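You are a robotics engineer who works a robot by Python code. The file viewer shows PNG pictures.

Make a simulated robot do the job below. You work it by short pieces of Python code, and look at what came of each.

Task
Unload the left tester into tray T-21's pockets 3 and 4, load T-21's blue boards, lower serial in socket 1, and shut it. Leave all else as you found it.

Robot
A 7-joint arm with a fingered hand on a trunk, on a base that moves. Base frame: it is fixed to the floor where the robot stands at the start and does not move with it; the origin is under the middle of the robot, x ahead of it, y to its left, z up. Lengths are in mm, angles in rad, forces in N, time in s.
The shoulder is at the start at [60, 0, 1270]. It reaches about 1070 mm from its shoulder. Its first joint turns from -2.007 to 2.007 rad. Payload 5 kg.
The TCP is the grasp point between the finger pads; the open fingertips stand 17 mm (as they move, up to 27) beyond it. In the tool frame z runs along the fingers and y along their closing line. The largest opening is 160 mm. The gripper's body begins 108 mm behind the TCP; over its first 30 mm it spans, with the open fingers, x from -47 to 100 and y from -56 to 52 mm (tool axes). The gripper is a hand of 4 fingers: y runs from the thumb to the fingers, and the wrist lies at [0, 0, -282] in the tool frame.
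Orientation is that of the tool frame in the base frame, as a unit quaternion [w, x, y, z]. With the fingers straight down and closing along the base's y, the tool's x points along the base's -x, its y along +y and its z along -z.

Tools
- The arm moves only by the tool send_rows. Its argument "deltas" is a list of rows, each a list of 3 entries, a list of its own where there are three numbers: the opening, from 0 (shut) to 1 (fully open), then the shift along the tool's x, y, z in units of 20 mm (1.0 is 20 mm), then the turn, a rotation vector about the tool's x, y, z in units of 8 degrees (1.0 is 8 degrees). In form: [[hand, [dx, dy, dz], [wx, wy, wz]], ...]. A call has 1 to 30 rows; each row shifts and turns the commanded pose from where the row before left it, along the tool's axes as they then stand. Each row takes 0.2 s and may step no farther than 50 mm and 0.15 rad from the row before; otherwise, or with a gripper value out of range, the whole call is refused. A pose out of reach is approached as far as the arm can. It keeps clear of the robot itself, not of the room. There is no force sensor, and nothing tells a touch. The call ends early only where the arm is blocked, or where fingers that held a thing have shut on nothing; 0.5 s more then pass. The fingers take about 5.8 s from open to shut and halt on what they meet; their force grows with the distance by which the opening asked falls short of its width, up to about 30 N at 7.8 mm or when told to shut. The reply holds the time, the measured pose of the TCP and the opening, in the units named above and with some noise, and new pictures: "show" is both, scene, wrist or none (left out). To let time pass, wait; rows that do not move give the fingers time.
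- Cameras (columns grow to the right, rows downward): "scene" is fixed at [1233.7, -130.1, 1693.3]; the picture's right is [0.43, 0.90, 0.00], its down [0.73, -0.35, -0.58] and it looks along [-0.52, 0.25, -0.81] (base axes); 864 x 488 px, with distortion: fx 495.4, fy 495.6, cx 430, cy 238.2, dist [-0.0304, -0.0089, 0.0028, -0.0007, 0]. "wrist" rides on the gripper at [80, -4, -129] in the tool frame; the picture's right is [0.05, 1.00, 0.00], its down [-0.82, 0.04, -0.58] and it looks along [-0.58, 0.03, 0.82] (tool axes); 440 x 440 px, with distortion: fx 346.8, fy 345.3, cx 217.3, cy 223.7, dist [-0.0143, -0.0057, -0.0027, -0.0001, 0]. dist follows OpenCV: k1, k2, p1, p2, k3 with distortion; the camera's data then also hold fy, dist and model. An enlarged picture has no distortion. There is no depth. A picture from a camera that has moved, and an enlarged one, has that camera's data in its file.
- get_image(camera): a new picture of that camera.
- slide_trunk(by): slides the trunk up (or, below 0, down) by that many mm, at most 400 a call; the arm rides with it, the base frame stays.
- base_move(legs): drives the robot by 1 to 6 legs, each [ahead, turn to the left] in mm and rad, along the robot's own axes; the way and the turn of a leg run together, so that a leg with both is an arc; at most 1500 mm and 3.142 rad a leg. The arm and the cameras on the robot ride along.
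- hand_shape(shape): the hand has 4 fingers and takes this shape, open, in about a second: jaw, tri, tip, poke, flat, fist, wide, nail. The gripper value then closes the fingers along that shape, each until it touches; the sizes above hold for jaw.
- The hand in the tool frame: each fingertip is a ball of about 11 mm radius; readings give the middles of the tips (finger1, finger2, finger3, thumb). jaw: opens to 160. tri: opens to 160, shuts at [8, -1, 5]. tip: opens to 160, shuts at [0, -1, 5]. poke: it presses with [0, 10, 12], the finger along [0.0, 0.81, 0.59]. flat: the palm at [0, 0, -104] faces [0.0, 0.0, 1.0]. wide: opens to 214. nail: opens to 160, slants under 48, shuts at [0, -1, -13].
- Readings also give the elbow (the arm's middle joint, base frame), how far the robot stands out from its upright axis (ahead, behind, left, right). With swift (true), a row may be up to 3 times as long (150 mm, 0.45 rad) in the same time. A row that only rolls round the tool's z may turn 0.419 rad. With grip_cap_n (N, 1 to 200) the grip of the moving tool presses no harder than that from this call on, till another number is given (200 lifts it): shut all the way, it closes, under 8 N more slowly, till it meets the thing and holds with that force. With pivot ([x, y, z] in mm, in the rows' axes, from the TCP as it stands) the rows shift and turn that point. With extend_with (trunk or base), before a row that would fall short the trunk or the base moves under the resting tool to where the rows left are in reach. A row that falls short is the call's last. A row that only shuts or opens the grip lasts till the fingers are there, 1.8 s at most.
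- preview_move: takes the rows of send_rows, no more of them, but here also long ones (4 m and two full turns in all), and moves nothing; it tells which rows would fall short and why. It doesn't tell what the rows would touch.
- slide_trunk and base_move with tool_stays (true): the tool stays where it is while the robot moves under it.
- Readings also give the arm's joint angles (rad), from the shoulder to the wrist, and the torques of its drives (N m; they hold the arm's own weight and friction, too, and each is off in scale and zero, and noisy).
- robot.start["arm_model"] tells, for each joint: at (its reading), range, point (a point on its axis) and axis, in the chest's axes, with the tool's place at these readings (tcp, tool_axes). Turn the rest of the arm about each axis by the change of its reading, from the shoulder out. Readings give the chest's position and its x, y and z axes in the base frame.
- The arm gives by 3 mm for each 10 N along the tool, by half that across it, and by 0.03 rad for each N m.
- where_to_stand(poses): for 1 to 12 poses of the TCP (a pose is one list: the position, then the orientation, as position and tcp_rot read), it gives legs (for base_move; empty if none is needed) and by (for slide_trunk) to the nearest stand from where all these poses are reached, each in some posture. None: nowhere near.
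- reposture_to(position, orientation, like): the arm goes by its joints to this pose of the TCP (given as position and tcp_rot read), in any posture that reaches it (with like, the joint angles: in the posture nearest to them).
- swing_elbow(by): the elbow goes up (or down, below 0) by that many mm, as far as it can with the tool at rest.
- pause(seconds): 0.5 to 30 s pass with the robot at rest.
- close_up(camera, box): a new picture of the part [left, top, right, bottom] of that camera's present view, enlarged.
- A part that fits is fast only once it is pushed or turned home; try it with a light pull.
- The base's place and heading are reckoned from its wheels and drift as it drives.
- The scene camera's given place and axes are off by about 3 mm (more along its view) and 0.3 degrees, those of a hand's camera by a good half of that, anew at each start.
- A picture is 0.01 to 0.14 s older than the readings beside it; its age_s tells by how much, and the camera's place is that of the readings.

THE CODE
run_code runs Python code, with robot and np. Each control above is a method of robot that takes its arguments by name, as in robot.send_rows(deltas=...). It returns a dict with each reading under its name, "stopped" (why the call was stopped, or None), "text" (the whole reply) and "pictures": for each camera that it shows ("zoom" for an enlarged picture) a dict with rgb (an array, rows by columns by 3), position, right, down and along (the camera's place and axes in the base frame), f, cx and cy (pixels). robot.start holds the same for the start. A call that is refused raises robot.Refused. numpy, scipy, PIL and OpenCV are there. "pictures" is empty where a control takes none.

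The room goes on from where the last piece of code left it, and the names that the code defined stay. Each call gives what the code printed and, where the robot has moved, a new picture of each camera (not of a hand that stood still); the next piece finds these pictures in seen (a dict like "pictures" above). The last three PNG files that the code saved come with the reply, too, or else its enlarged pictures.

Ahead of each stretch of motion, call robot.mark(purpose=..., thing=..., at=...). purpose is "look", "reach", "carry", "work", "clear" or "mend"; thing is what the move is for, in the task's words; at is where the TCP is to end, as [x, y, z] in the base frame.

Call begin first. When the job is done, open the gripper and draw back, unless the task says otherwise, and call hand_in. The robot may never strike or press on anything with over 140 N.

Request:
begin()

```text
The code runs in /workdir/runs/start0.
time_s: 0.0
position: [540.4, 74.3, 1208.4]
tcp_rot: [0.0, -0.001, 1.0, 0.0]
width: 160.0
shape: jaw
fingertips: [[29.4, 89.5, 6.7], [0.7, 89.8, 7.1], [-31.0, 89.8, 7.5], [-0.1, -91.7, 3.5]]
joint angles: [-0.009, 0.215, 0.164, 1.848, -0.394, 1.274, -1.737]
joint torques: [0.37, -16.89, 1.64, -10.09, 0.14, 0.13, -0.06]
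elbow: [179.9, 9.2, 1639.7]
trunk travel left (down, up): [-879.0, 111.0]
robot x, y, heading: [-3.3, 4.8, -0.0]
stands out: [593.0, 302.0, 345.0, 345.0]
chest position: [0.3, -1.3, 1271.2]
chest axes: [[1.0, 0.0, 0.0], [0.0, 1.0, -0.0001], [0.0, 0.0001, 1.0]]
at 0 s; pictures: scene, wrist
```

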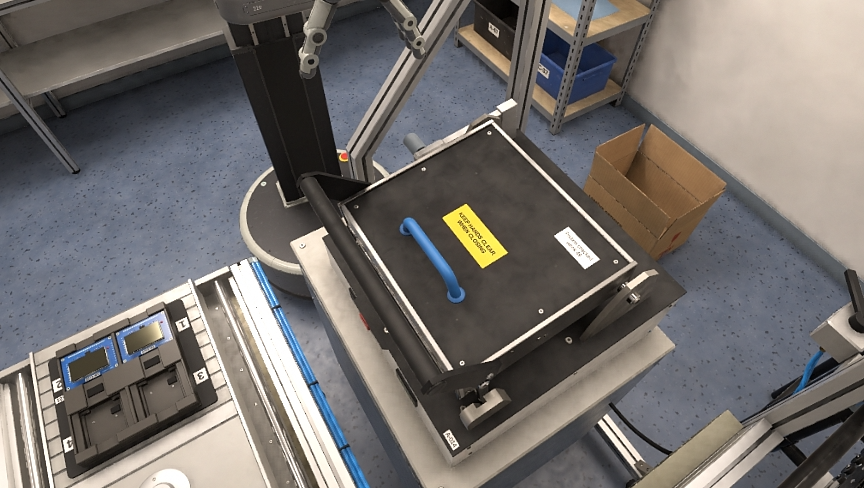

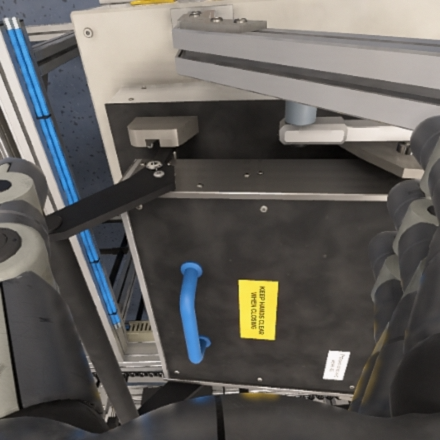

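```python
import numpy as np, cv2
from PIL import Image
print(robot.start.keys())
print(robot.start['arm_model'])
for k,v in robot.start['pictures'].items():
    print(k,{a:b for a,b in v.items() if a!='rgb'})
def save(p,name,s=1):
    im=Image.fromarray(p['rgb'] if isinstance(p,dict) else p)
    if s!=1: im=im.resize((int(im.width*s),int(im.height*s)),Image.LANCZOS)
    im.save(name)
save(robot.start['pictures']['scene'],'s.png',2)
z1=robot.close_up(camera='scene',box=[30,280,250,488]); 
print({a:b for a,b in z1['pictures']['zoom'].items() if a!='rgb'}, z1['pictures']['zoom']['rgb'].shape)
save(z1['pictures']['zoom'],'z1.png')
z2=robot.close_up(camera='scene',box=[280,90,700,488]); save(z2['pictures']['zoom'],'z2.png')
```

```text
dict_keys(['stopped', 'text', 'time_s', 'position', 'tcp_rot', 'width', 'shape', 'fingertips', 'joint angles', 'joint torques', 'elbow', 'trunk travel left (down, up)', 'robot x, y, heading', 'stands out', 'chest position', 'chest axes', 'pictures', 'arm_model'])
{'at': [-0.00908, 0.21433, 0.16476, 1.84813, -0.39392, 1.27409, -1.7366], 'range': [[-1.95477, 1.95477], [-0.31416, 2.70526], [-2.56563, 2.56563], [0.03491, 2.56563], [-2.86234, 2.86234], [-2.86234, 2.86234], [-3.00197, 3.00197]], 'point': [[59.9, -0.1, -99.9], [59.9, -0.1, 0.1], [84.6, 0.1, 113.5], [180.3, 7.4, 369.8], [307.9, 30.2, 345.6], [539.8, 74.6, 220.2], [539.8, 74.6, 150.2]], 'axis': [[0.0, 0.0001, -1.0], [-0.0092, 1.0, 0.0001], [0.2127, 0.0019, 0.9771], [-0.1693, 0.9849, 0.035], [0.8673, 0.1658, -0.4694], [0.1428, 0.8541, -0.5], [0.0, 0.0002, -1.0]], 'slides': [False, False, False, False, False, False, False], 'tcp': [539.8, 74.6, -61.6], 'tool_axes': [[-1.0, 0.0, 0.0], [0.0, 1.0, 0.0002], [0.0, 0.0002, -1.0]]}
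scene {'position': array([1233.7, -130.1, 1693.3]), 'right': array([0.4297, 0.903 , 0.    ]), 'down': array([ 0.7349, -0.3497, -0.581 ]), 'along': array([-0.5246,  0.2497, -0.8139]), 'f': 495.4, 'cx': 430.0, 'cy': 238.2, 'fy': 495.6, 'dist': array([-0.0304, -0.0089,  0.0028, -0.0007,  0.    ]), 'model': 'radial', 'age_s': 0.114}
wrist {'position': array([ 460. ,   69.6, 1337.5]), 'right': array([-0.0513,  0.9987,  0.0012]), 'down': array([0.8161, 0.0412, 0.5764]), 'along': array([ 0.5756,  0.0305, -0.8171]), 'f': 346.8, 'cx': 217.3, 'cy': 223.7, 'fy': 345.3, 'dist': array([-0.0143, -0.0057, -0.0027, -0.0001,  0.    ]), 'model': 'radial', 'age_s': 0.122}
{'position': array([1233.7, -130.1, 1693.3]), 'right': array([0.4297, 0.903 , 0.    ]), 'down': array([ 0.7349, -0.3497, -0.581 ]), 'along': array([-0.5246,  0.2497, -0.8139]), 'f': 1119.4, 'cx': 1048.0, 'cy': -94.4, 'age_s': 0.114} (486, 864, 3)
at 0 s; pictures: s.png, z1.png, z2.png
```

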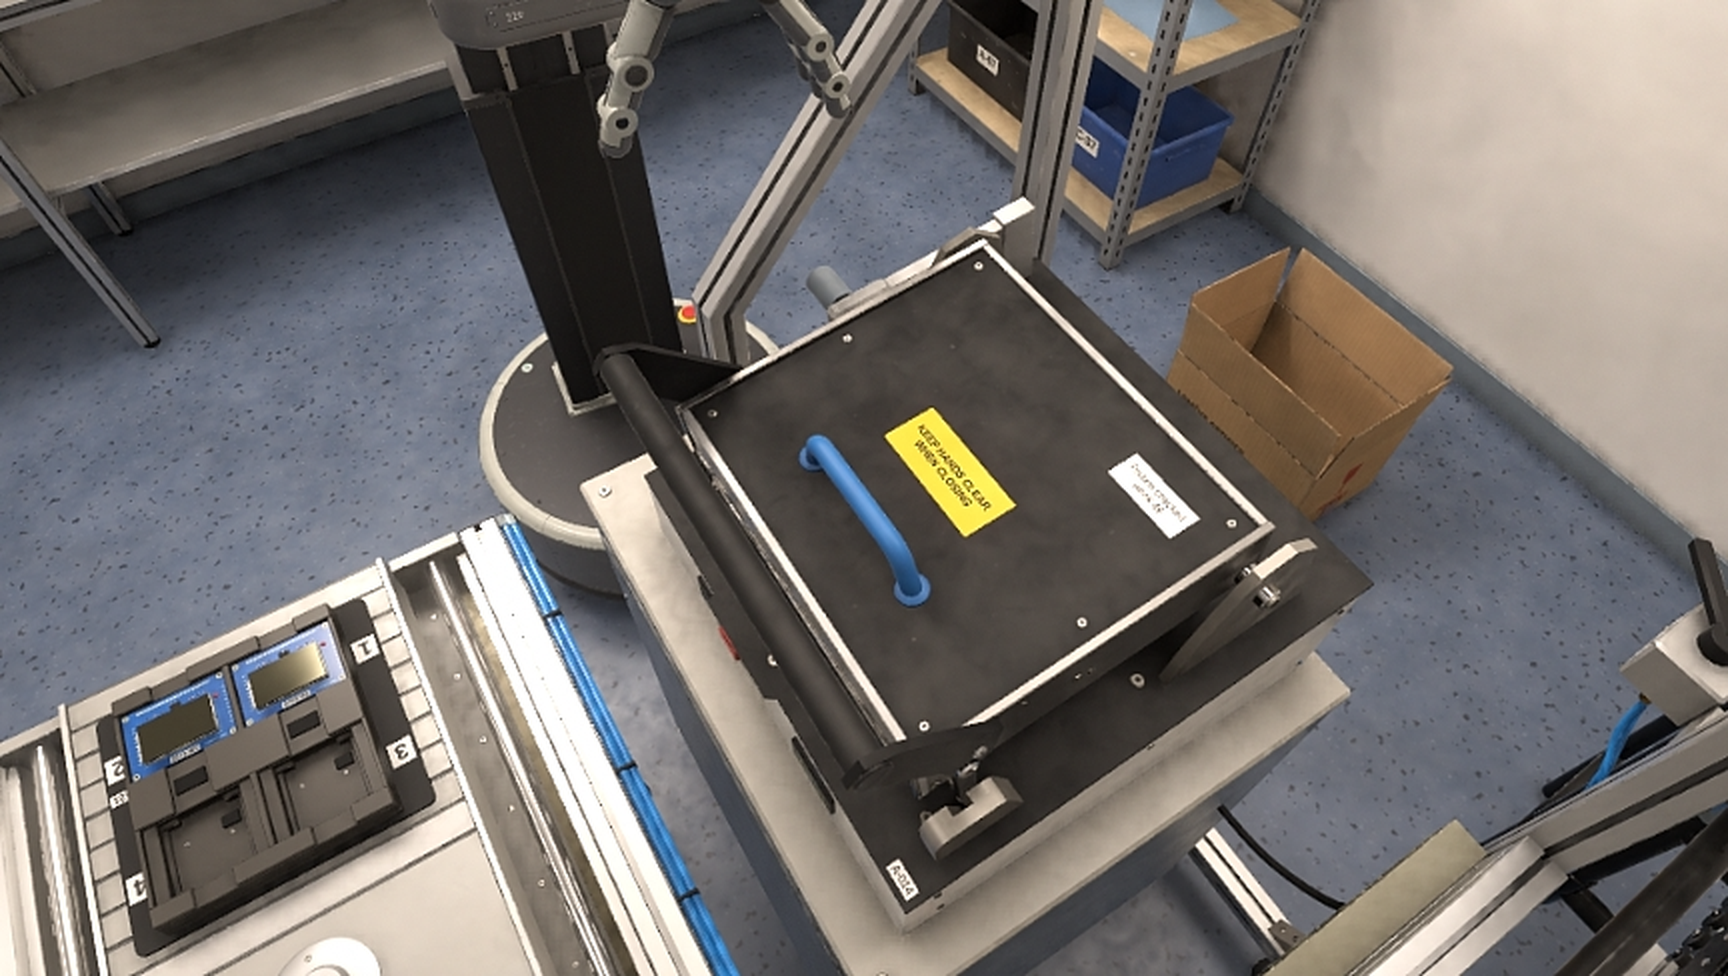

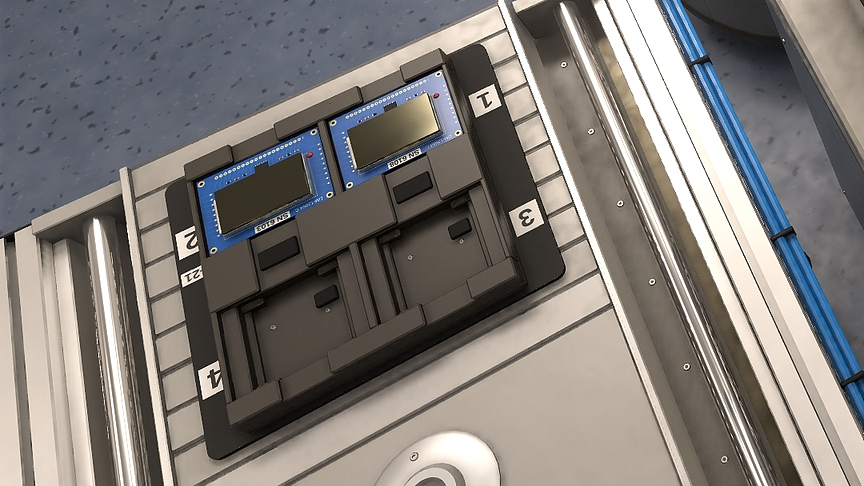

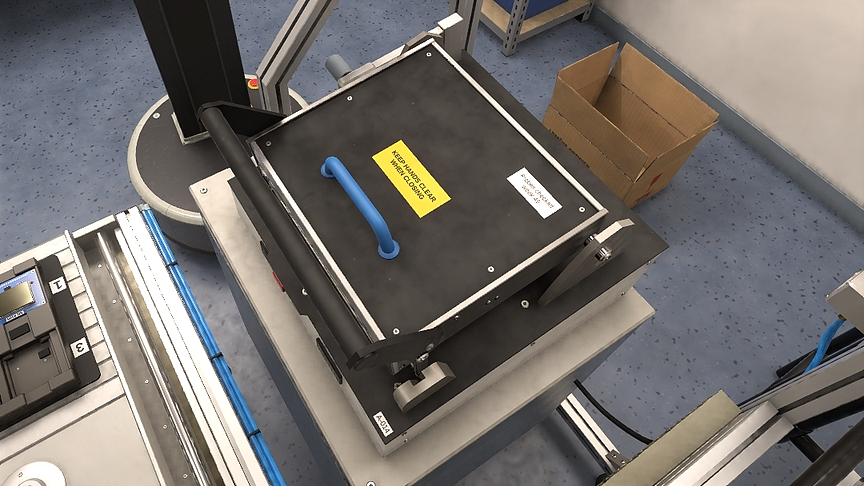

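```python
def zoom(cam,box,name):
    z=robot.close_up(camera=cam,box=box)['pictures']['zoom']; save(z,name); return z
zA=zoom('scene',[50,305,190,400],'z1.png')
zB=zoom('scene',[400,330,540,440],'z2.png')
zC=zoom('scene',[280,130,420,240],'z3.png')
```

```text
at 0 s; pictures: z1.png, z2.png, z3.png
```

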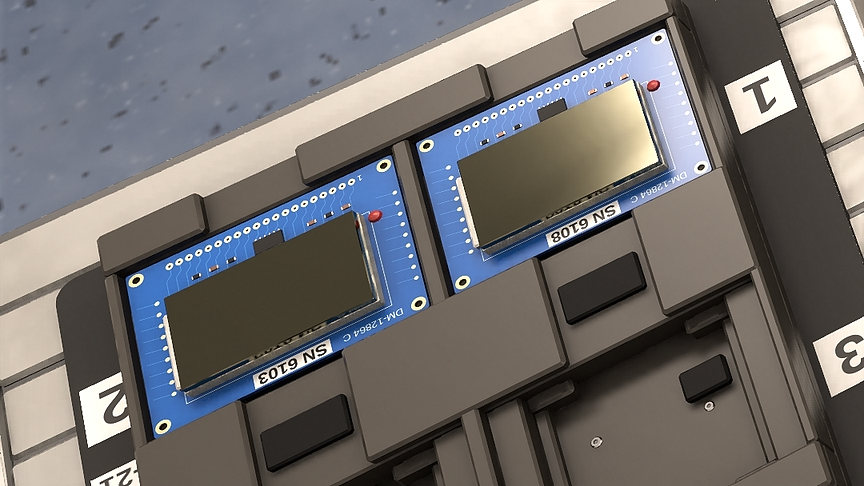

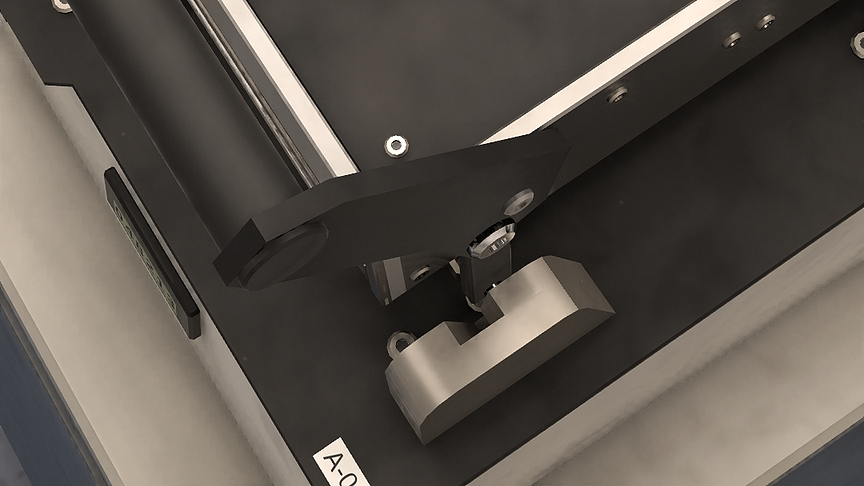

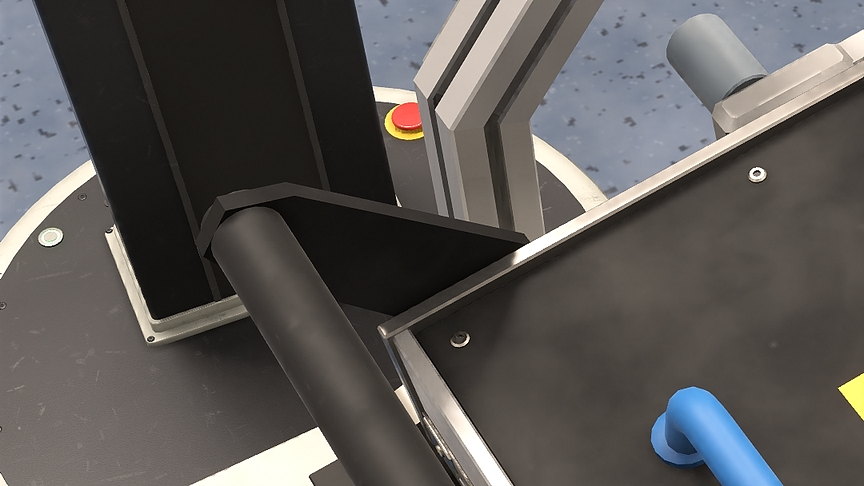

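```python
wA=zoom('wrist',[0,0,440,440],'z1.png')
wB=zoom('wrist',[30,80,230,280],'z2.png')
wC=zoom('wrist',[240,40,440,240],'z3.png')
```

```text
at 0 s; pictures: z1.png, z2.png, z3.png
```

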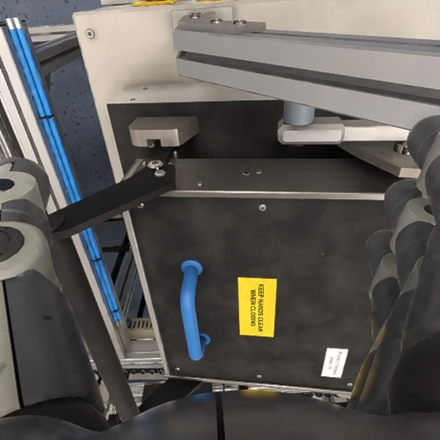

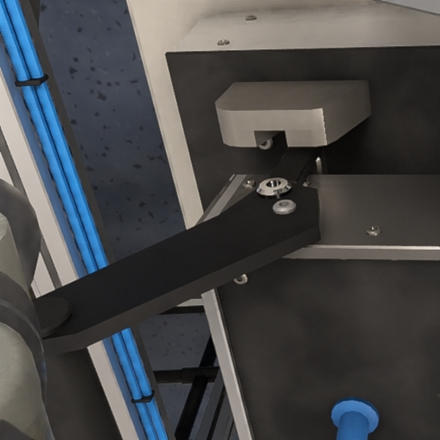

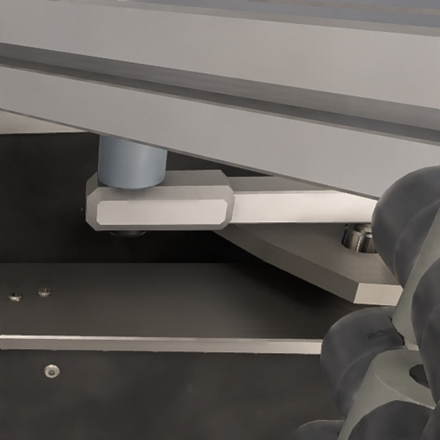

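```python
from scipy.spatial.transform import Rotation as Rot
def ray(p,u,v):
    fx=p['f']; fy=p.get('fy',fx)
    if p.get('dist') is not None:
        K=np.array([[fx,0,p['cx']],[0,fy,p['cy']],[0,0,1.]])
        x,y=cv2.undistortPoints(np.array([[[u,v]]],float),K,np.array(p['dist'],float))[0,0]
    else: x,y=(u-p['cx'])/fx,(v-p['cy'])/fy
    d=x*np.array(p['right'])+y*np.array(p['down'])+np.array(p['along'])
    return np.array(p['position'],float),d/np.linalg.norm(d)
def proj(p,P):
    P=np.atleast_2d(np.array(P,float))-p['position']
    c=np.stack([P@p['right'],P@p['down'],P@p['along']],1)
    fx=p['f']; fy=p.get('fy',fx)
    K=np.array([[fx,0,p['cx']],[0,fy,p['cy']],[0,0,1.]])
    d=np.array(p['dist'],float) if p.get('dist') is not None else np.zeros(5)
    return cv2.projectPoints(c,np.zeros(3),np.zeros(3),K,d)[0][:,0]
def tri(*obs):
    A=np.zeros((3,3));b=np.zeros(3);rs=[]
    for p,u,v in obs:
        o,d=ray(p,u,v);M=np.eye(3)-np.outer(d,d);A+=M;b+=M@o;rs.append((o,M))
    X=np.linalg.solve(A,b)
    return X.round(1),[round(float(np.linalg.norm(M@(X-o))),1) for o,M in rs]
def onz(p,u,v,z):
    o,d=ray(p,u,v);return (o+d*(z-o[2])/d[2])
def onplane(p,u,v,P0,n):
    o,d=ray(p,u,v);n=np.array(n,float);return o+d*((np.array(P0)-o)@n)/(d@n)
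np.set_printoptions(suppress=True,precision=2,linewidth=160)
S0=robot.start['pictures']['scene'];W0=robot.start['pictures']['wrist']
wD=zoom('wrist',[130,190,370,430],'z1.png')
save(wD,'z1.png',2)
zD=zoom('scene',[330,110,650,380],'z2.png')
save(zD,'z2.png',2)
save(W0,'z3.png',3)
```

```text
at 0 s; pictures: z1.png, z2.png, z3.png
```

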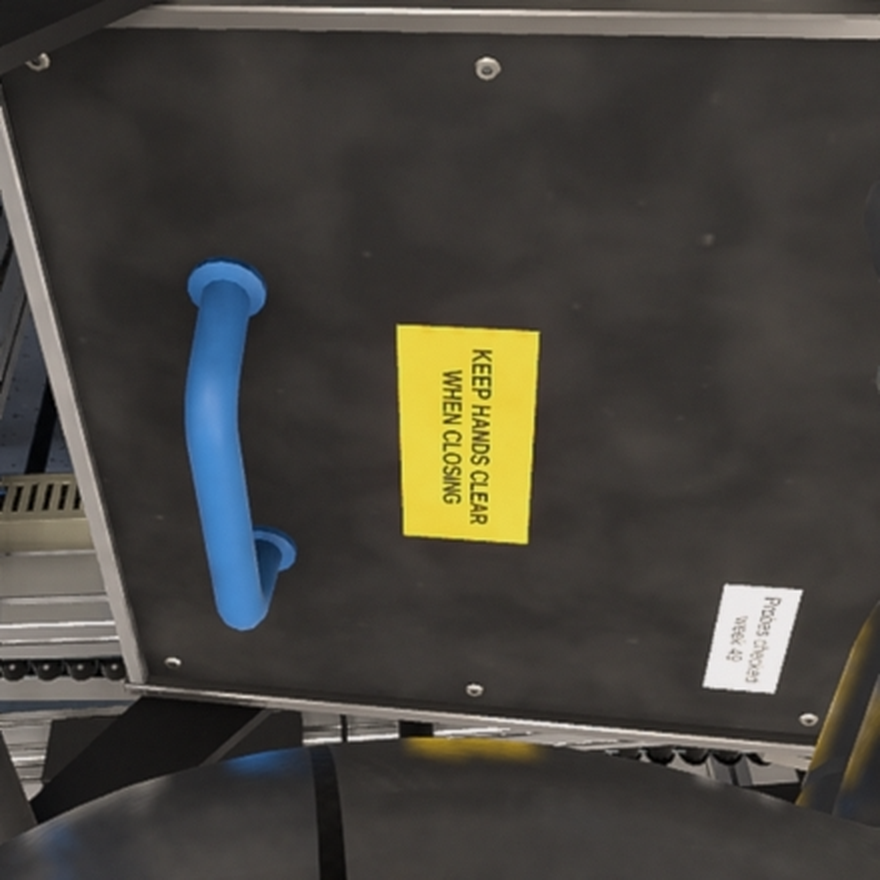

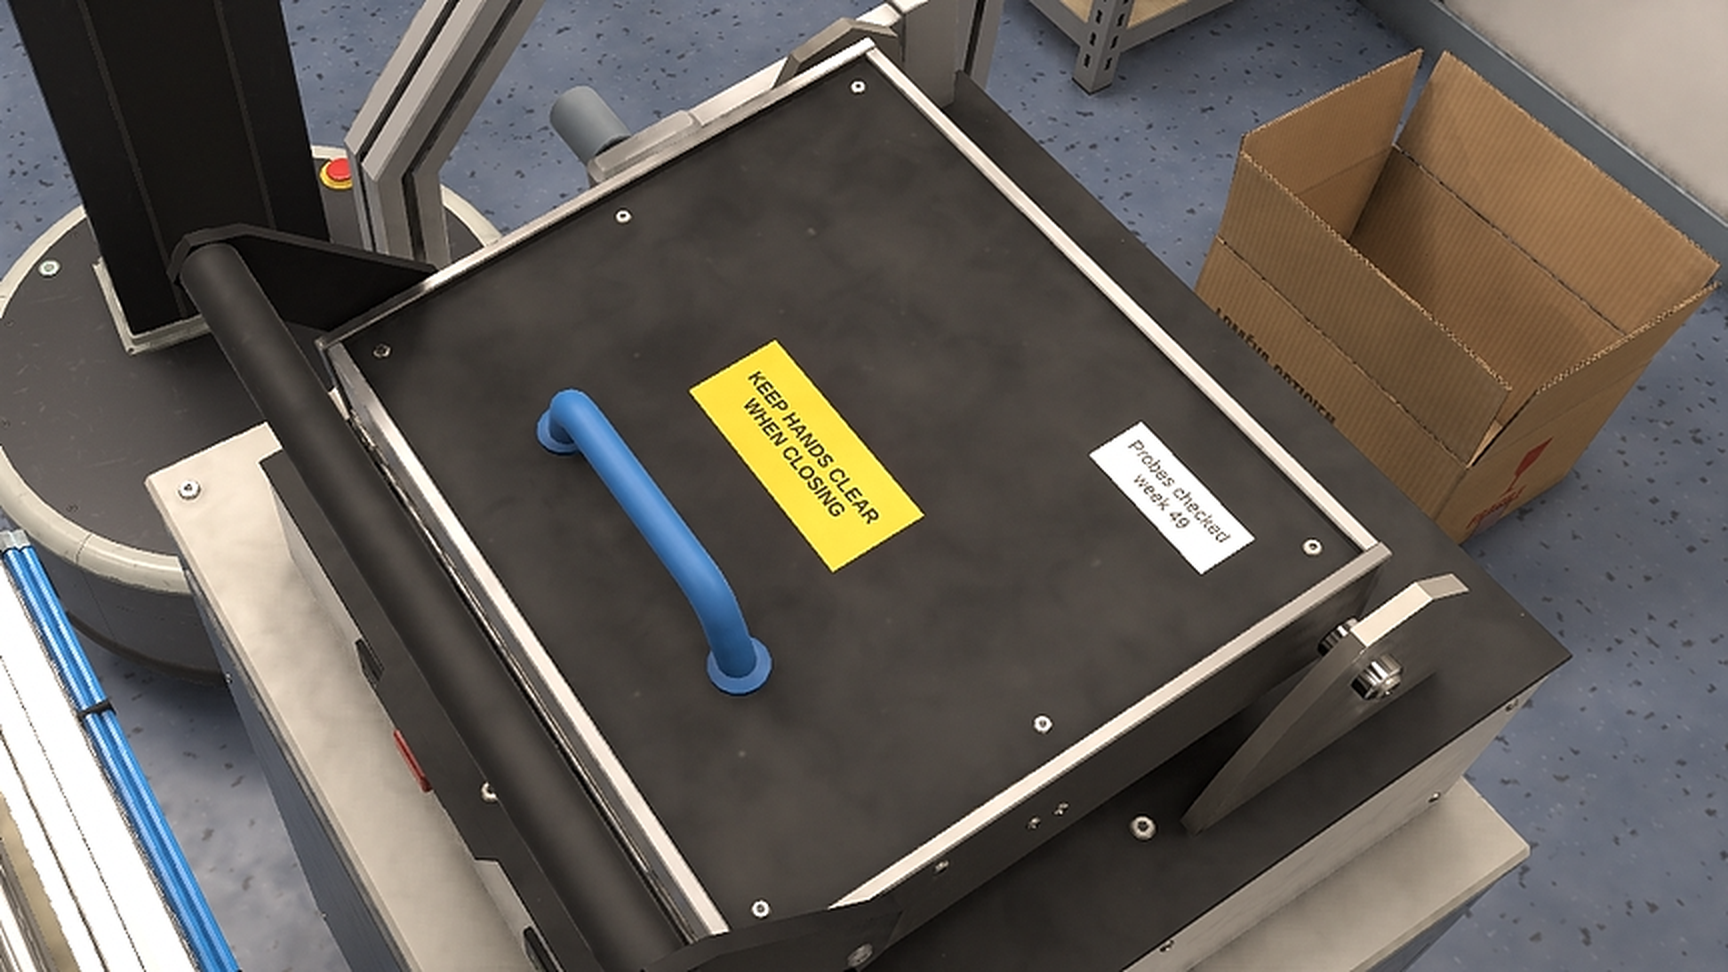

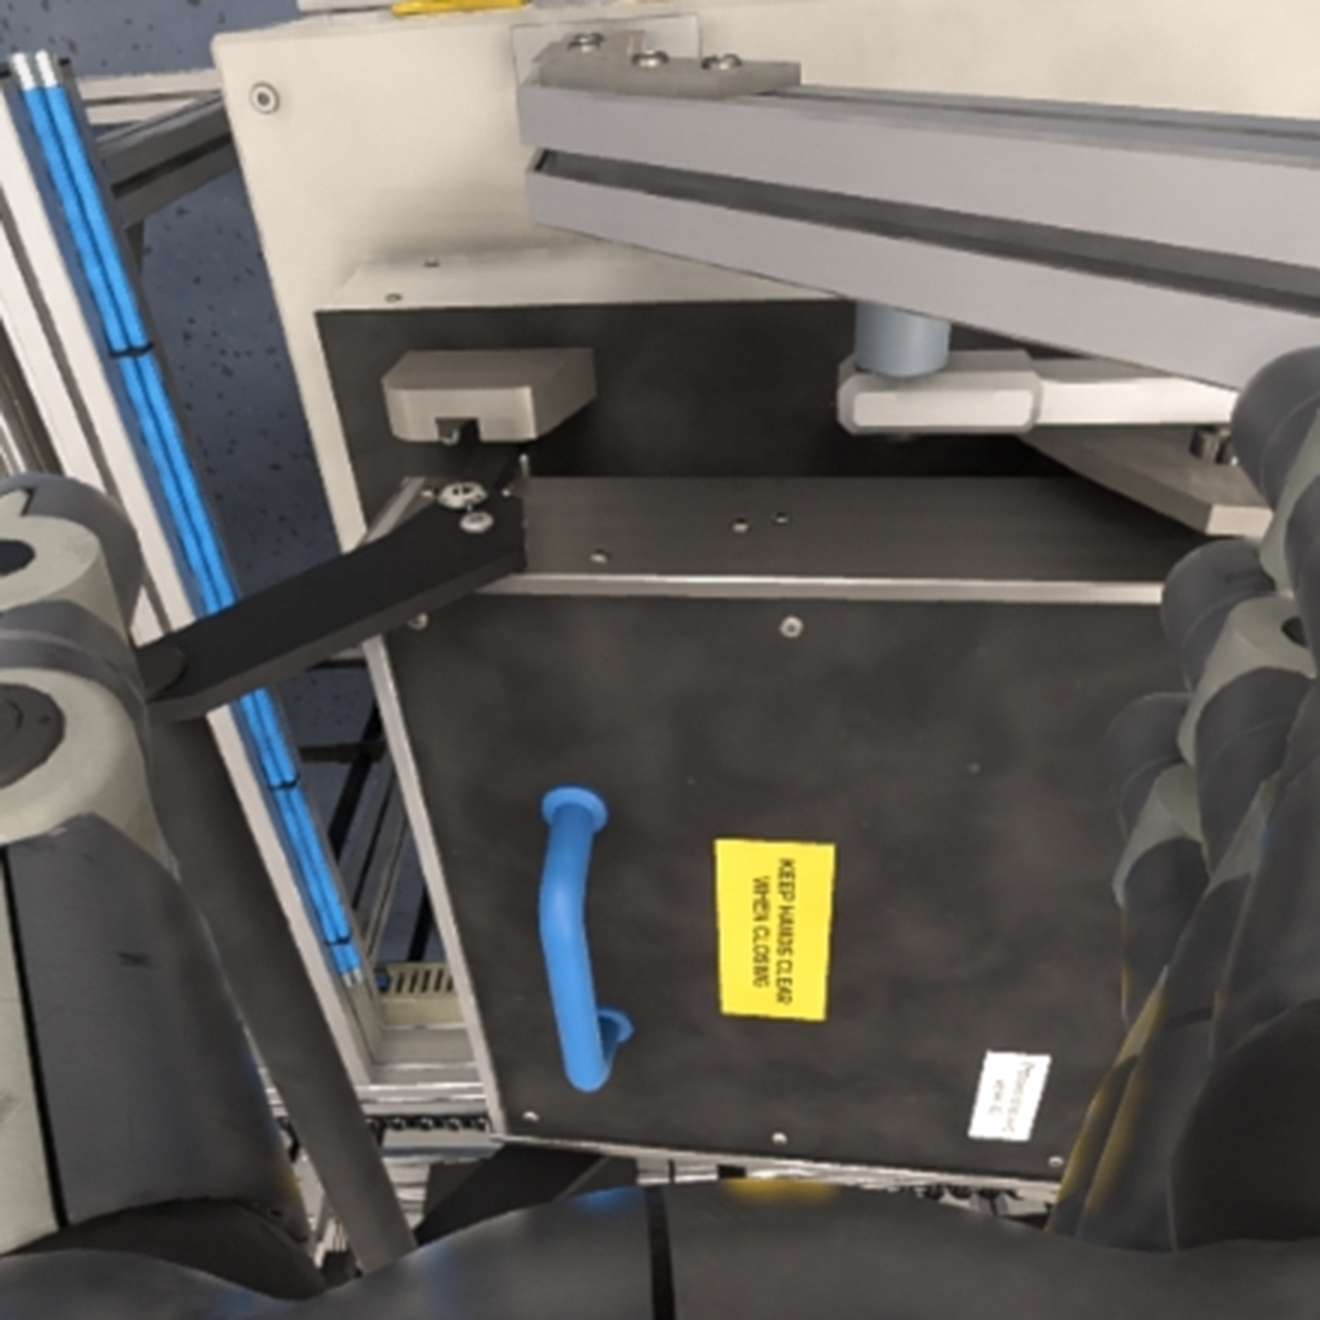

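```python
def sc(p,u,v,s): return (p,(u+.5)/s-.5,(v+.5)/s-.5)
pairs={'scr_near_mid':((487,68),(623,216)),'scr_near_front':((37,60),(381,351)),'scr_far_front':((173,662),(761,908)),'scr_far_mid':((475,690),(1042,723)),'scr_far_back':((809,719),(1312,546)),
'y1':((397,324),(690,390)),'y2':((540,331),(774,340)),'y3':((528,544),(924,517)),'y4':((404,536),(834,572)),
'w1':((725,584),(1089,455)),'w2':((802,590),(1141,422)),'w3':((776,693),(1254,539)),'w4':((703,687),(1202,574)),
'hb1':((227,287),(563,430)),'hb2':((268,551),(739,664))}
for k,(a,b) in pairs.items():
    print(k,tri(sc(wD,*a,2),sc(zD,*b,2)))
print('table screw',tri(sc(W0,263,97,3),sc(zD,189,488,2)))
print('table corner',tri(sc(W0,214,38,3),sc(zD,146,478,2)))
print('base corner',tri(sc(W0,316,311,3),sc(zD,260,461,2)))
```

```text
scr_near_mid (array([ 657.2,  130.2, 1026.7]), [0.8, 0.8])
scr_near_front (array([ 672.7,   -8.6, 1008. ]), [1.0, 1.0])
scr_far_front (array([1009.2,   28.5, 1003.6]), [0.1, 0.1])
scr_far_mid (array([ 994.2,  168.2, 1022.5]), [0.5, 0.5])
scr_far_back (array([ 979. ,  312.8, 1041.3]), [1.5, 1.5])
y1 (array([ 769.2,  113.5, 1020.1]), [0.8, 0.8])
y2 (array([ 763.6,  162.1, 1026.6]), [0.6, 0.6])
y3 (array([ 883.8,  175.8, 1024.9]), [0.5, 0.5])
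y4 (array([ 889. ,  126.7, 1019.1]), [0.6, 0.6])
w1 (array([ 892.3,  256.1, 1035. ]), [1.3, 1.3])
w2 (array([ 889.1,  285.6, 1039.1]), [1.6, 1.6])
w3 (array([ 963.8,  294.5, 1038.4]), [1.0, 1.0])
w4 (array([ 967.4,  264.8, 1034.6]), [1.5, 1.5])
hb1 (array([ 760.2,   51.9, 1013.5]), [0.8, 0.8])
hb2 (array([ 909.5,   70.1, 1012.8]), [0.9, 0.9])
table screw (array([ 530. , -115.9,  768.4]), [1.4, 1.4])
table corner (array([ 506.4, -137.9,  762.4]), [2.0, 2.0])
base corner (array([602.5, -74.7, 864.7]), [1.4, 1.4])
at 0 s; pictures: none, as the robot has not moved
```

```python
zE=zoom('scene',[390,70,550,170],'z1.png')
zF=zoom('scene',[560,250,700,350],'z2.png')
zG=zoom('scene',[310,250,470,470],'z3.png')
```

```text
at 0 s; pictures: z1.png, z2.png, z3.png
```

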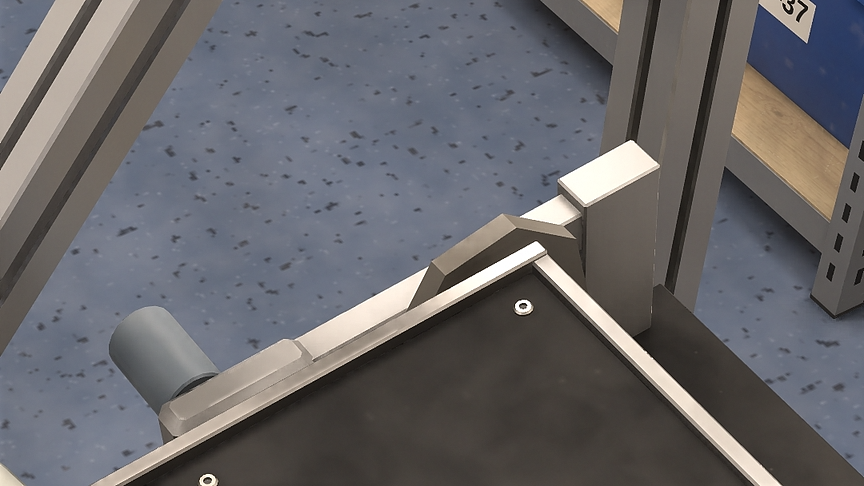

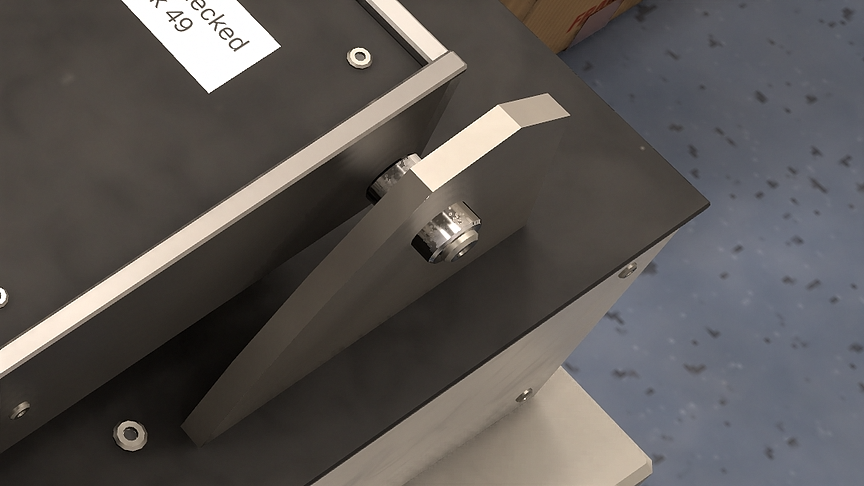

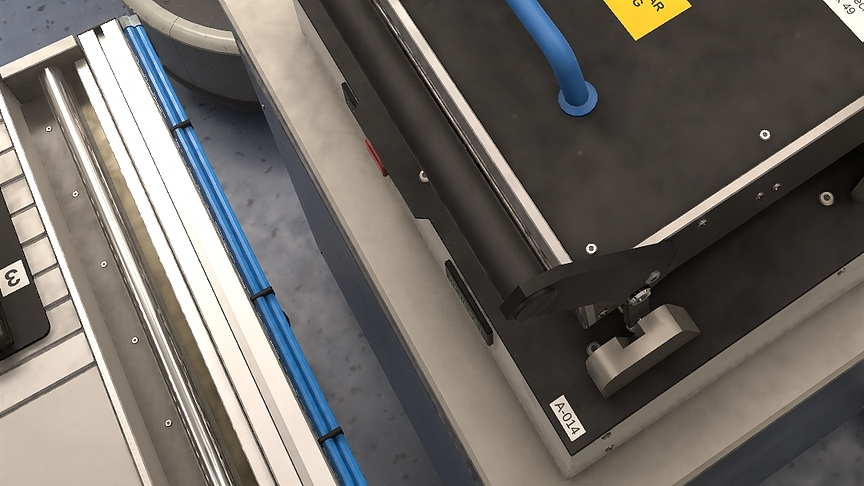

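```python
zH=zoom('scene',[260,0,580,190],'z1.png')
zI=zoom('scene',[580,260,864,488],'z2.png')
zJ=zoom('scene',[50,350,230,488],'z3.png')
```

```text
at 0 s; pictures: z1.png, z2.png, z3.png
```

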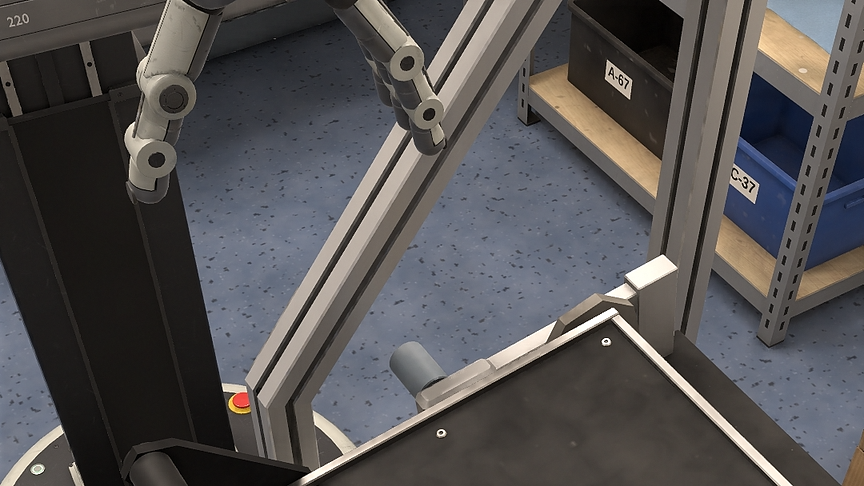

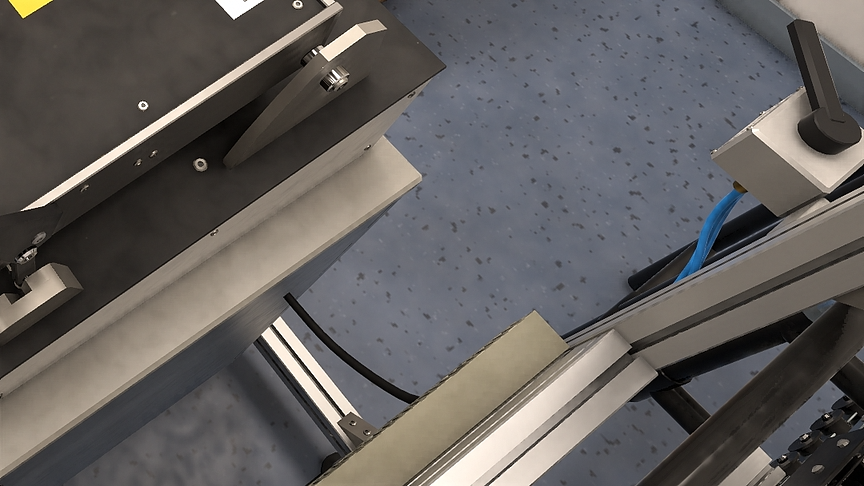

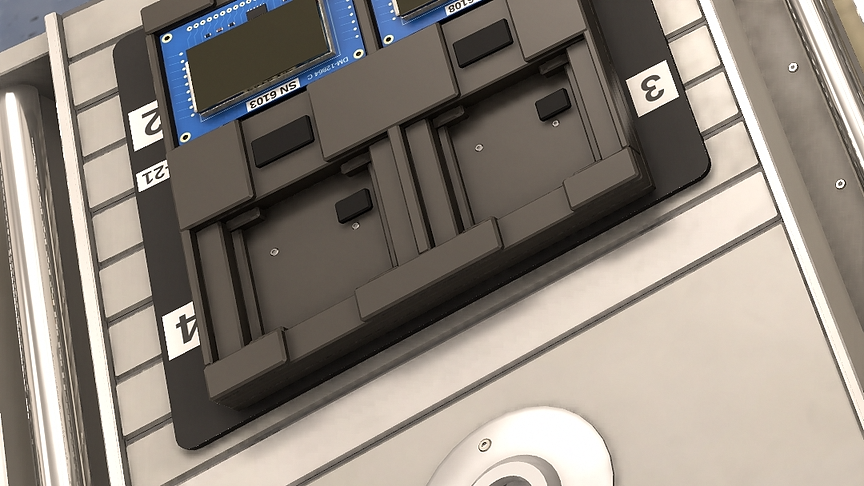

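```python
P={k:tri(sc(wD,*a,2),sc(zD,*b,2))[0] for k,(a,b) in pairs.items()}
A=np.array(list(P.values()));c=A.mean(0);n=np.linalg.svd(A-c)[2][2];n*=np.sign(n[2]);print(n*1000)
ex=(P['scr_far_front']-P['scr_near_front'])+(P['scr_far_mid']-P['scr_near_mid']);print(ex/np.linalg.norm(ex)*1000);ex[2]=0;ex/=np.linalg.norm(ex)
print('yaw',np.degrees(np.arctan2(ex[1],ex[0])))
eyh=np.cross([0,0,1],ex)
print('tilt',np.degrees(np.arctan2(-n@eyh,n[2])))
# horizontal tester frame T: origin under the middle of front screws
O=(P['scr_far_front']+P['scr_near_front'])/2;O[2]=0
RT=np.stack([ex,eyh,[0,0,1]],1)
def T(p): return RT.T@(np.array(p)-O)
def B(t): return O+RT@np.array(t,float)
for k in P: print(k,T(P[k]))
print(O)
def onx(p,u,v,x): return T(onplane(p,u,v,B([x,0,0]),ex))
print('far pivot screw big')
for x in (185,190,195,200,205):
    print(x,'far big',onx(zB,492,240,x),'near big',onx(wB,273,186,-x),'| far small',onx(zB,519,203,x),'near small',onx(wB,285,207,-x))
for x in (185,190,195,200,205):
    print(x,'far barend',onx(zB,286,254,x),'near barend',onx(wB,45,316,-x),'near bar inner (scene)',onx(zC,247,235,-x+8))
for x in (200,210,220,230,240):
    print(x,'hinge',onx(zF,462,252,x))
```

```text
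[  25.33 -124.14  991.94]
[993.76 110.81 -12.69]
yaw 6.362599897625909
tilt 7.249770559270979
scr_near_mid [-169.29  139.87 1026.7 ]
scr_near_front [-169.27    0.21 1008.  ]
scr_far_front [ 169.27   -0.21 1003.6 ]
scr_far_mid [ 169.84  140.29 1022.5 ]
scr_far_back [ 170.76  285.69 1041.3 ]
y1 [ -59.83  110.86 1020.1 ]
y2 [ -60.01  159.78 1026.6 ]
y3 [  60.97  160.08 1024.9 ]
y4 [  60.69  110.71 1019.1 ]
w1 [  78.31  238.94 1035.  ]
w2 [  78.4   268.62 1039.1 ]
w3 [ 153.63  269.18 1038.4 ]
w4 [ 153.91  239.27 1034.6 ]
hb1 [ -75.6    50.64 1013.5 ]
hb2 [  74.79   52.18 1012.8 ]
[840.95   9.95   0.  ]
far pivot screw big
185 far big [185.    40.03 886.53] near big [-185.     10.11  934.55] | far small [185.    49.41 912.19] near small [-185.     20.94  962.43]
190 far big [190.    34.16 907.78] near big [-190.     12.55  945.32] | far small [190.    43.29 932.77] near small [-190.     23.1   972.46]
195 far big [195.    28.3  929.03] near big [-195.     14.99  956.1 ] | far small [195.    37.18 953.35] near small [-195.     25.25  982.49]
200 far big [200.    22.43 950.28] near big [-200.     17.44  966.87] | far small [200.    31.06 973.92] near small [-200.     27.41  992.51]
205 far big [205.    16.56 971.54] near big [-205.     19.88  977.65] | far small [205.    24.95 994.5 ] near small [-205.     29.56 1002.54]
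185 far barend [ 185.    -53.42 1016.18] near barend [-185.    -75.24 1058.29] near bar inner (scene) [-177.    -69.24 1104.06]
190 far barend [ 190.    -56.82 1034.02] near barend [-190.    -70.52 1065.76] near bar inner (scene) [-182.    -68.21 1098.72]
195 far barend [ 195.    -60.23 1051.85] near barend [-195.    -65.79 1073.22] near bar inner (scene) [-187.    -67.18 1093.38]
200 far barend [ 200.    -63.64 1069.69] near barend [-200.    -61.06 1080.69] near bar inner (scene) [-192.    -66.15 1088.04]
205 far barend [ 205.    -67.04 1087.53] near barend [-205.    -56.34 1088.15] near bar inner (scene) [-197.    -65.12 1082.7 ]
200 hinge [200.   397.25 845.24]
210 hinge [210.   364.08 893.76]
220 hinge [220.   330.9  942.27]
230 hinge [230.   297.72 990.78]
240 hinge [ 240.    264.55 1039.29]
at 0 s; pictures: none, as the robot has not moved
```

```python
def bright(p,name,g=0.5,s=1):
    a=(255*(p['rgb']/255.)**g).astype(np.uint8); save(a,name,s)
zK=robot.close_up(camera='scene',box=[445,365,525,425])['pictures']['zoom'];bright(zK,'z1.png',0.55,1.5)
wK=robot.close_up(camera='wrist',box=[125,115,200,190])['pictures']['zoom'];bright(wK,'z2.png',0.55,2.2)
print(zK['f'],wK['f'])
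```

```text
3984.6 2027.8
at 0 s; pictures: z1.png, z2.png
```

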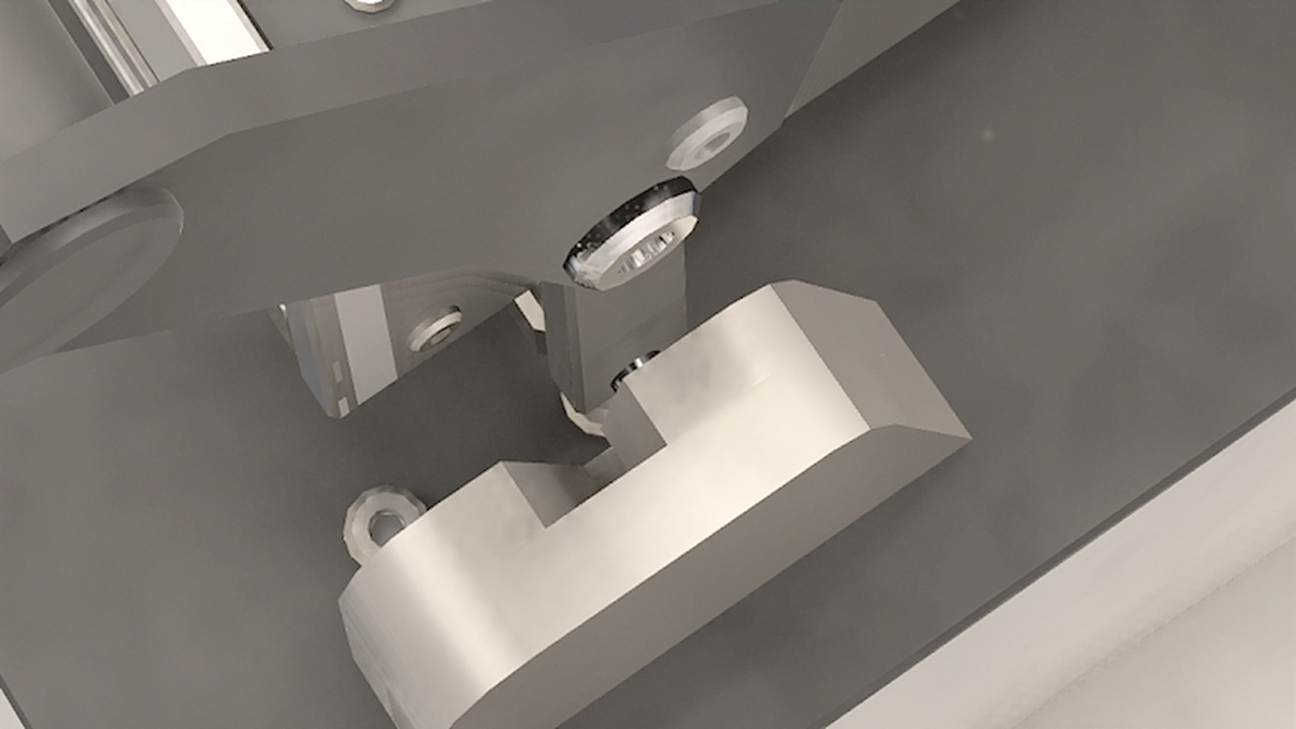

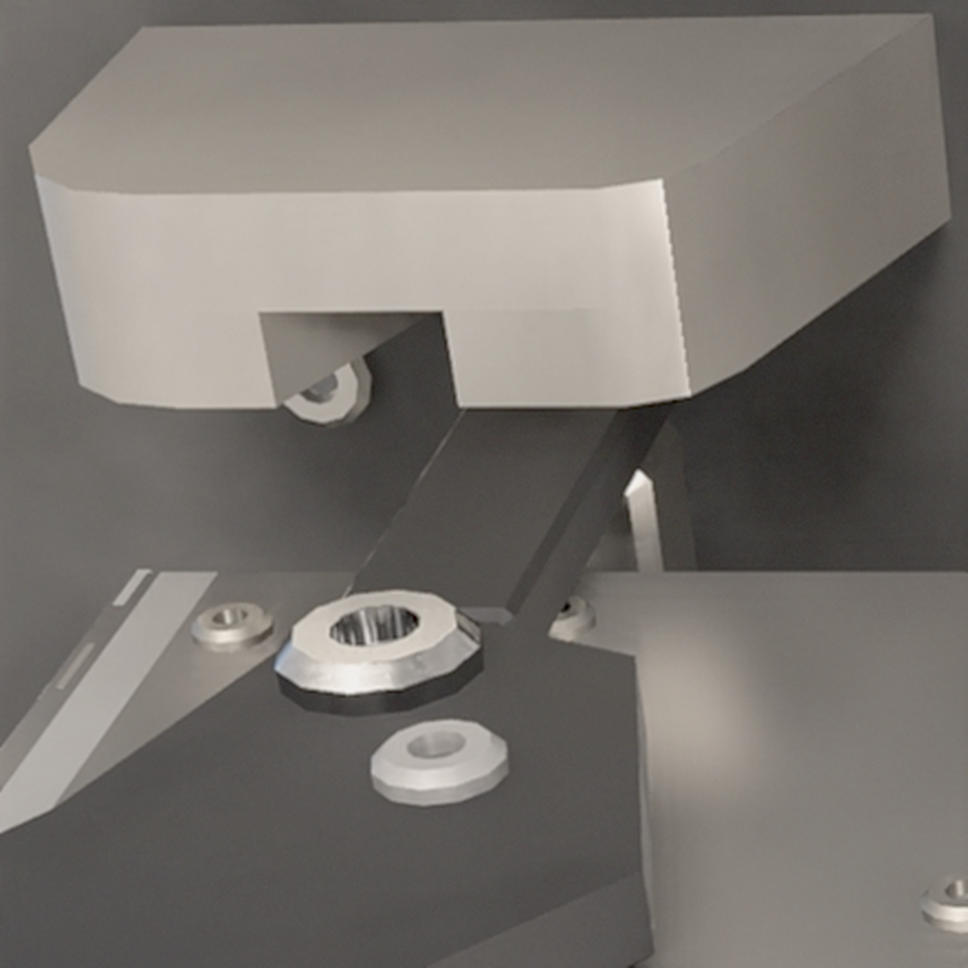

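```python
# lid-aligned frame for symmetric triangulation
exl=(P['scr_far_front']-P['scr_near_front'])+(P['scr_far_mid']-P['scr_near_mid']);exl/=np.linalg.norm(exl)
C0=(P['scr_far_front']+P['scr_near_front']+P['scr_far_mid']+P['scr_near_mid'])/4
def symtri(far,near):
    o1,d1=ray(*far);o2,d2=ray(*near)
    o2=o2-2*((o2-C0)@exl)*exl; d2=d2-2*(d2@exl)*exl
    A=np.zeros((3,3));b=np.zeros(3)
    for o,d in((o1,d1),(o2,d2)):
        M=np.eye(3)-np.outer(d,d);A+=M;b+=M@o
    X=np.linalg.solve(A,b);h=(X-C0)@exl
    return round(h,1),T(X-h*exl),round(np.linalg.norm(M@(X-o)),1)
print('big',symtri(sc(zK,646,252,1.5),sc(wK,374,625,2.2)))
print('small',symtri(sc(zK,713,145,1.5),sc(wK,435,744,2.2)))
print('notch front in',symtri(sc(zK,501,461,1.5),sc(wK,277,405,2.2)))
print('notch front out',symtri(sc(zK,546,526,1.5),sc(wK,260,312,2.2)))
print('notch back out',symtri(sc(zK,667,445,1.5),sc(wK,443,311,2.2)))
print('notch back in',symtri(sc(zK,622,381,1.5),sc(wK,458,406,2.2)))
print('block foot back',symtri(sc(zK,971,437,1.5),sc(wK,932,14,2.2)))
for x in (196,200,204): print('roller',onx(*sc(zK,640,375,1.5),x))
print('side screws',symtri((zB,618,95),sc(W0,599,556,3)),symtri((zB,733,40),sc(W0,740,525,3)))
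print('bracket top front outer/inner',symtri((zF,432,194),(wC,358,283)),symtri((zF,411,168),(wC,354,303)))
print('bracket top front outer/inner',symtri((zF,411,168),(zE,443,275)),symtri((zF,499,105),(zE,518,227)))
print('knee',T(tri(sc(W0,530,170,3),(zH,259,403))[0]),tri(sc(W0,530,170,3),(zH,259,403)))
print('knob',T(tri((wC,131,165),(zE,192,385))[0]))
zL=robot.close_up(camera='scene',box=[280,0,440,90])['pictures']['zoom'];bright(zL,'z1.png',0.8,1.5)
```

```text
big (np.float64(205.5), array([ -0.43,  18.66, 970.59]), np.float64(1.5))
small (np.float64(204.2), array([ -0.15,  27.  , 992.26]), np.float64(1.2))
notch front in (np.float64(206.0), array([ -1.08,   1.27, 919.4 ]), np.float64(2.2))
notch front out (np.float64(215.8), array([ -1.07,   1.42, 919.67]), np.float64(2.3))
notch back out (np.float64(216.2), array([ -1.03,  19.79, 923.14]), np.float64(2.3))
notch back in (np.float64(206.5), array([ -1.03,  19.67, 923.1 ]), np.float64(2.4))
block foot back (np.float64(228.9), array([ -1.54,  66.18, 882.71]), np.float64(2.7))
roller [196.    35.85 863.96]
roller [200.    30.96 882.52]
roller [204.    26.07 901.07]
side screws (np.float64(194.6), array([   0.05,   71.69, 1008.54]), np.float64(0.7)) (np.float64(196.2), array([ -0.13, 122.86, 994.38]), np.float64(0.5))
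bracket top front outer/inner (np.float64(222.4), array([   0.59,  263.79, 1050.69]), np.float64(1.6)) (np.float64(212.0), array([   0.57,  265.6 , 1049.26]), np.float64(1.8))
bracket top front outer/inner (np.float64(207.9), array([   0.38,  276.89, 1034.65]), np.float64(0.8)) (np.float64(207.8), array([   0.49,  312.57, 1043.04]), np.float64(0.2))
knee [-315.17   58.84  976.  ] (array([521.2,  33.5, 976. ]), [0.6, 0.6])
knob [-253.95  181.91  984.2 ]
at 0 s; pictures: z1.png
```

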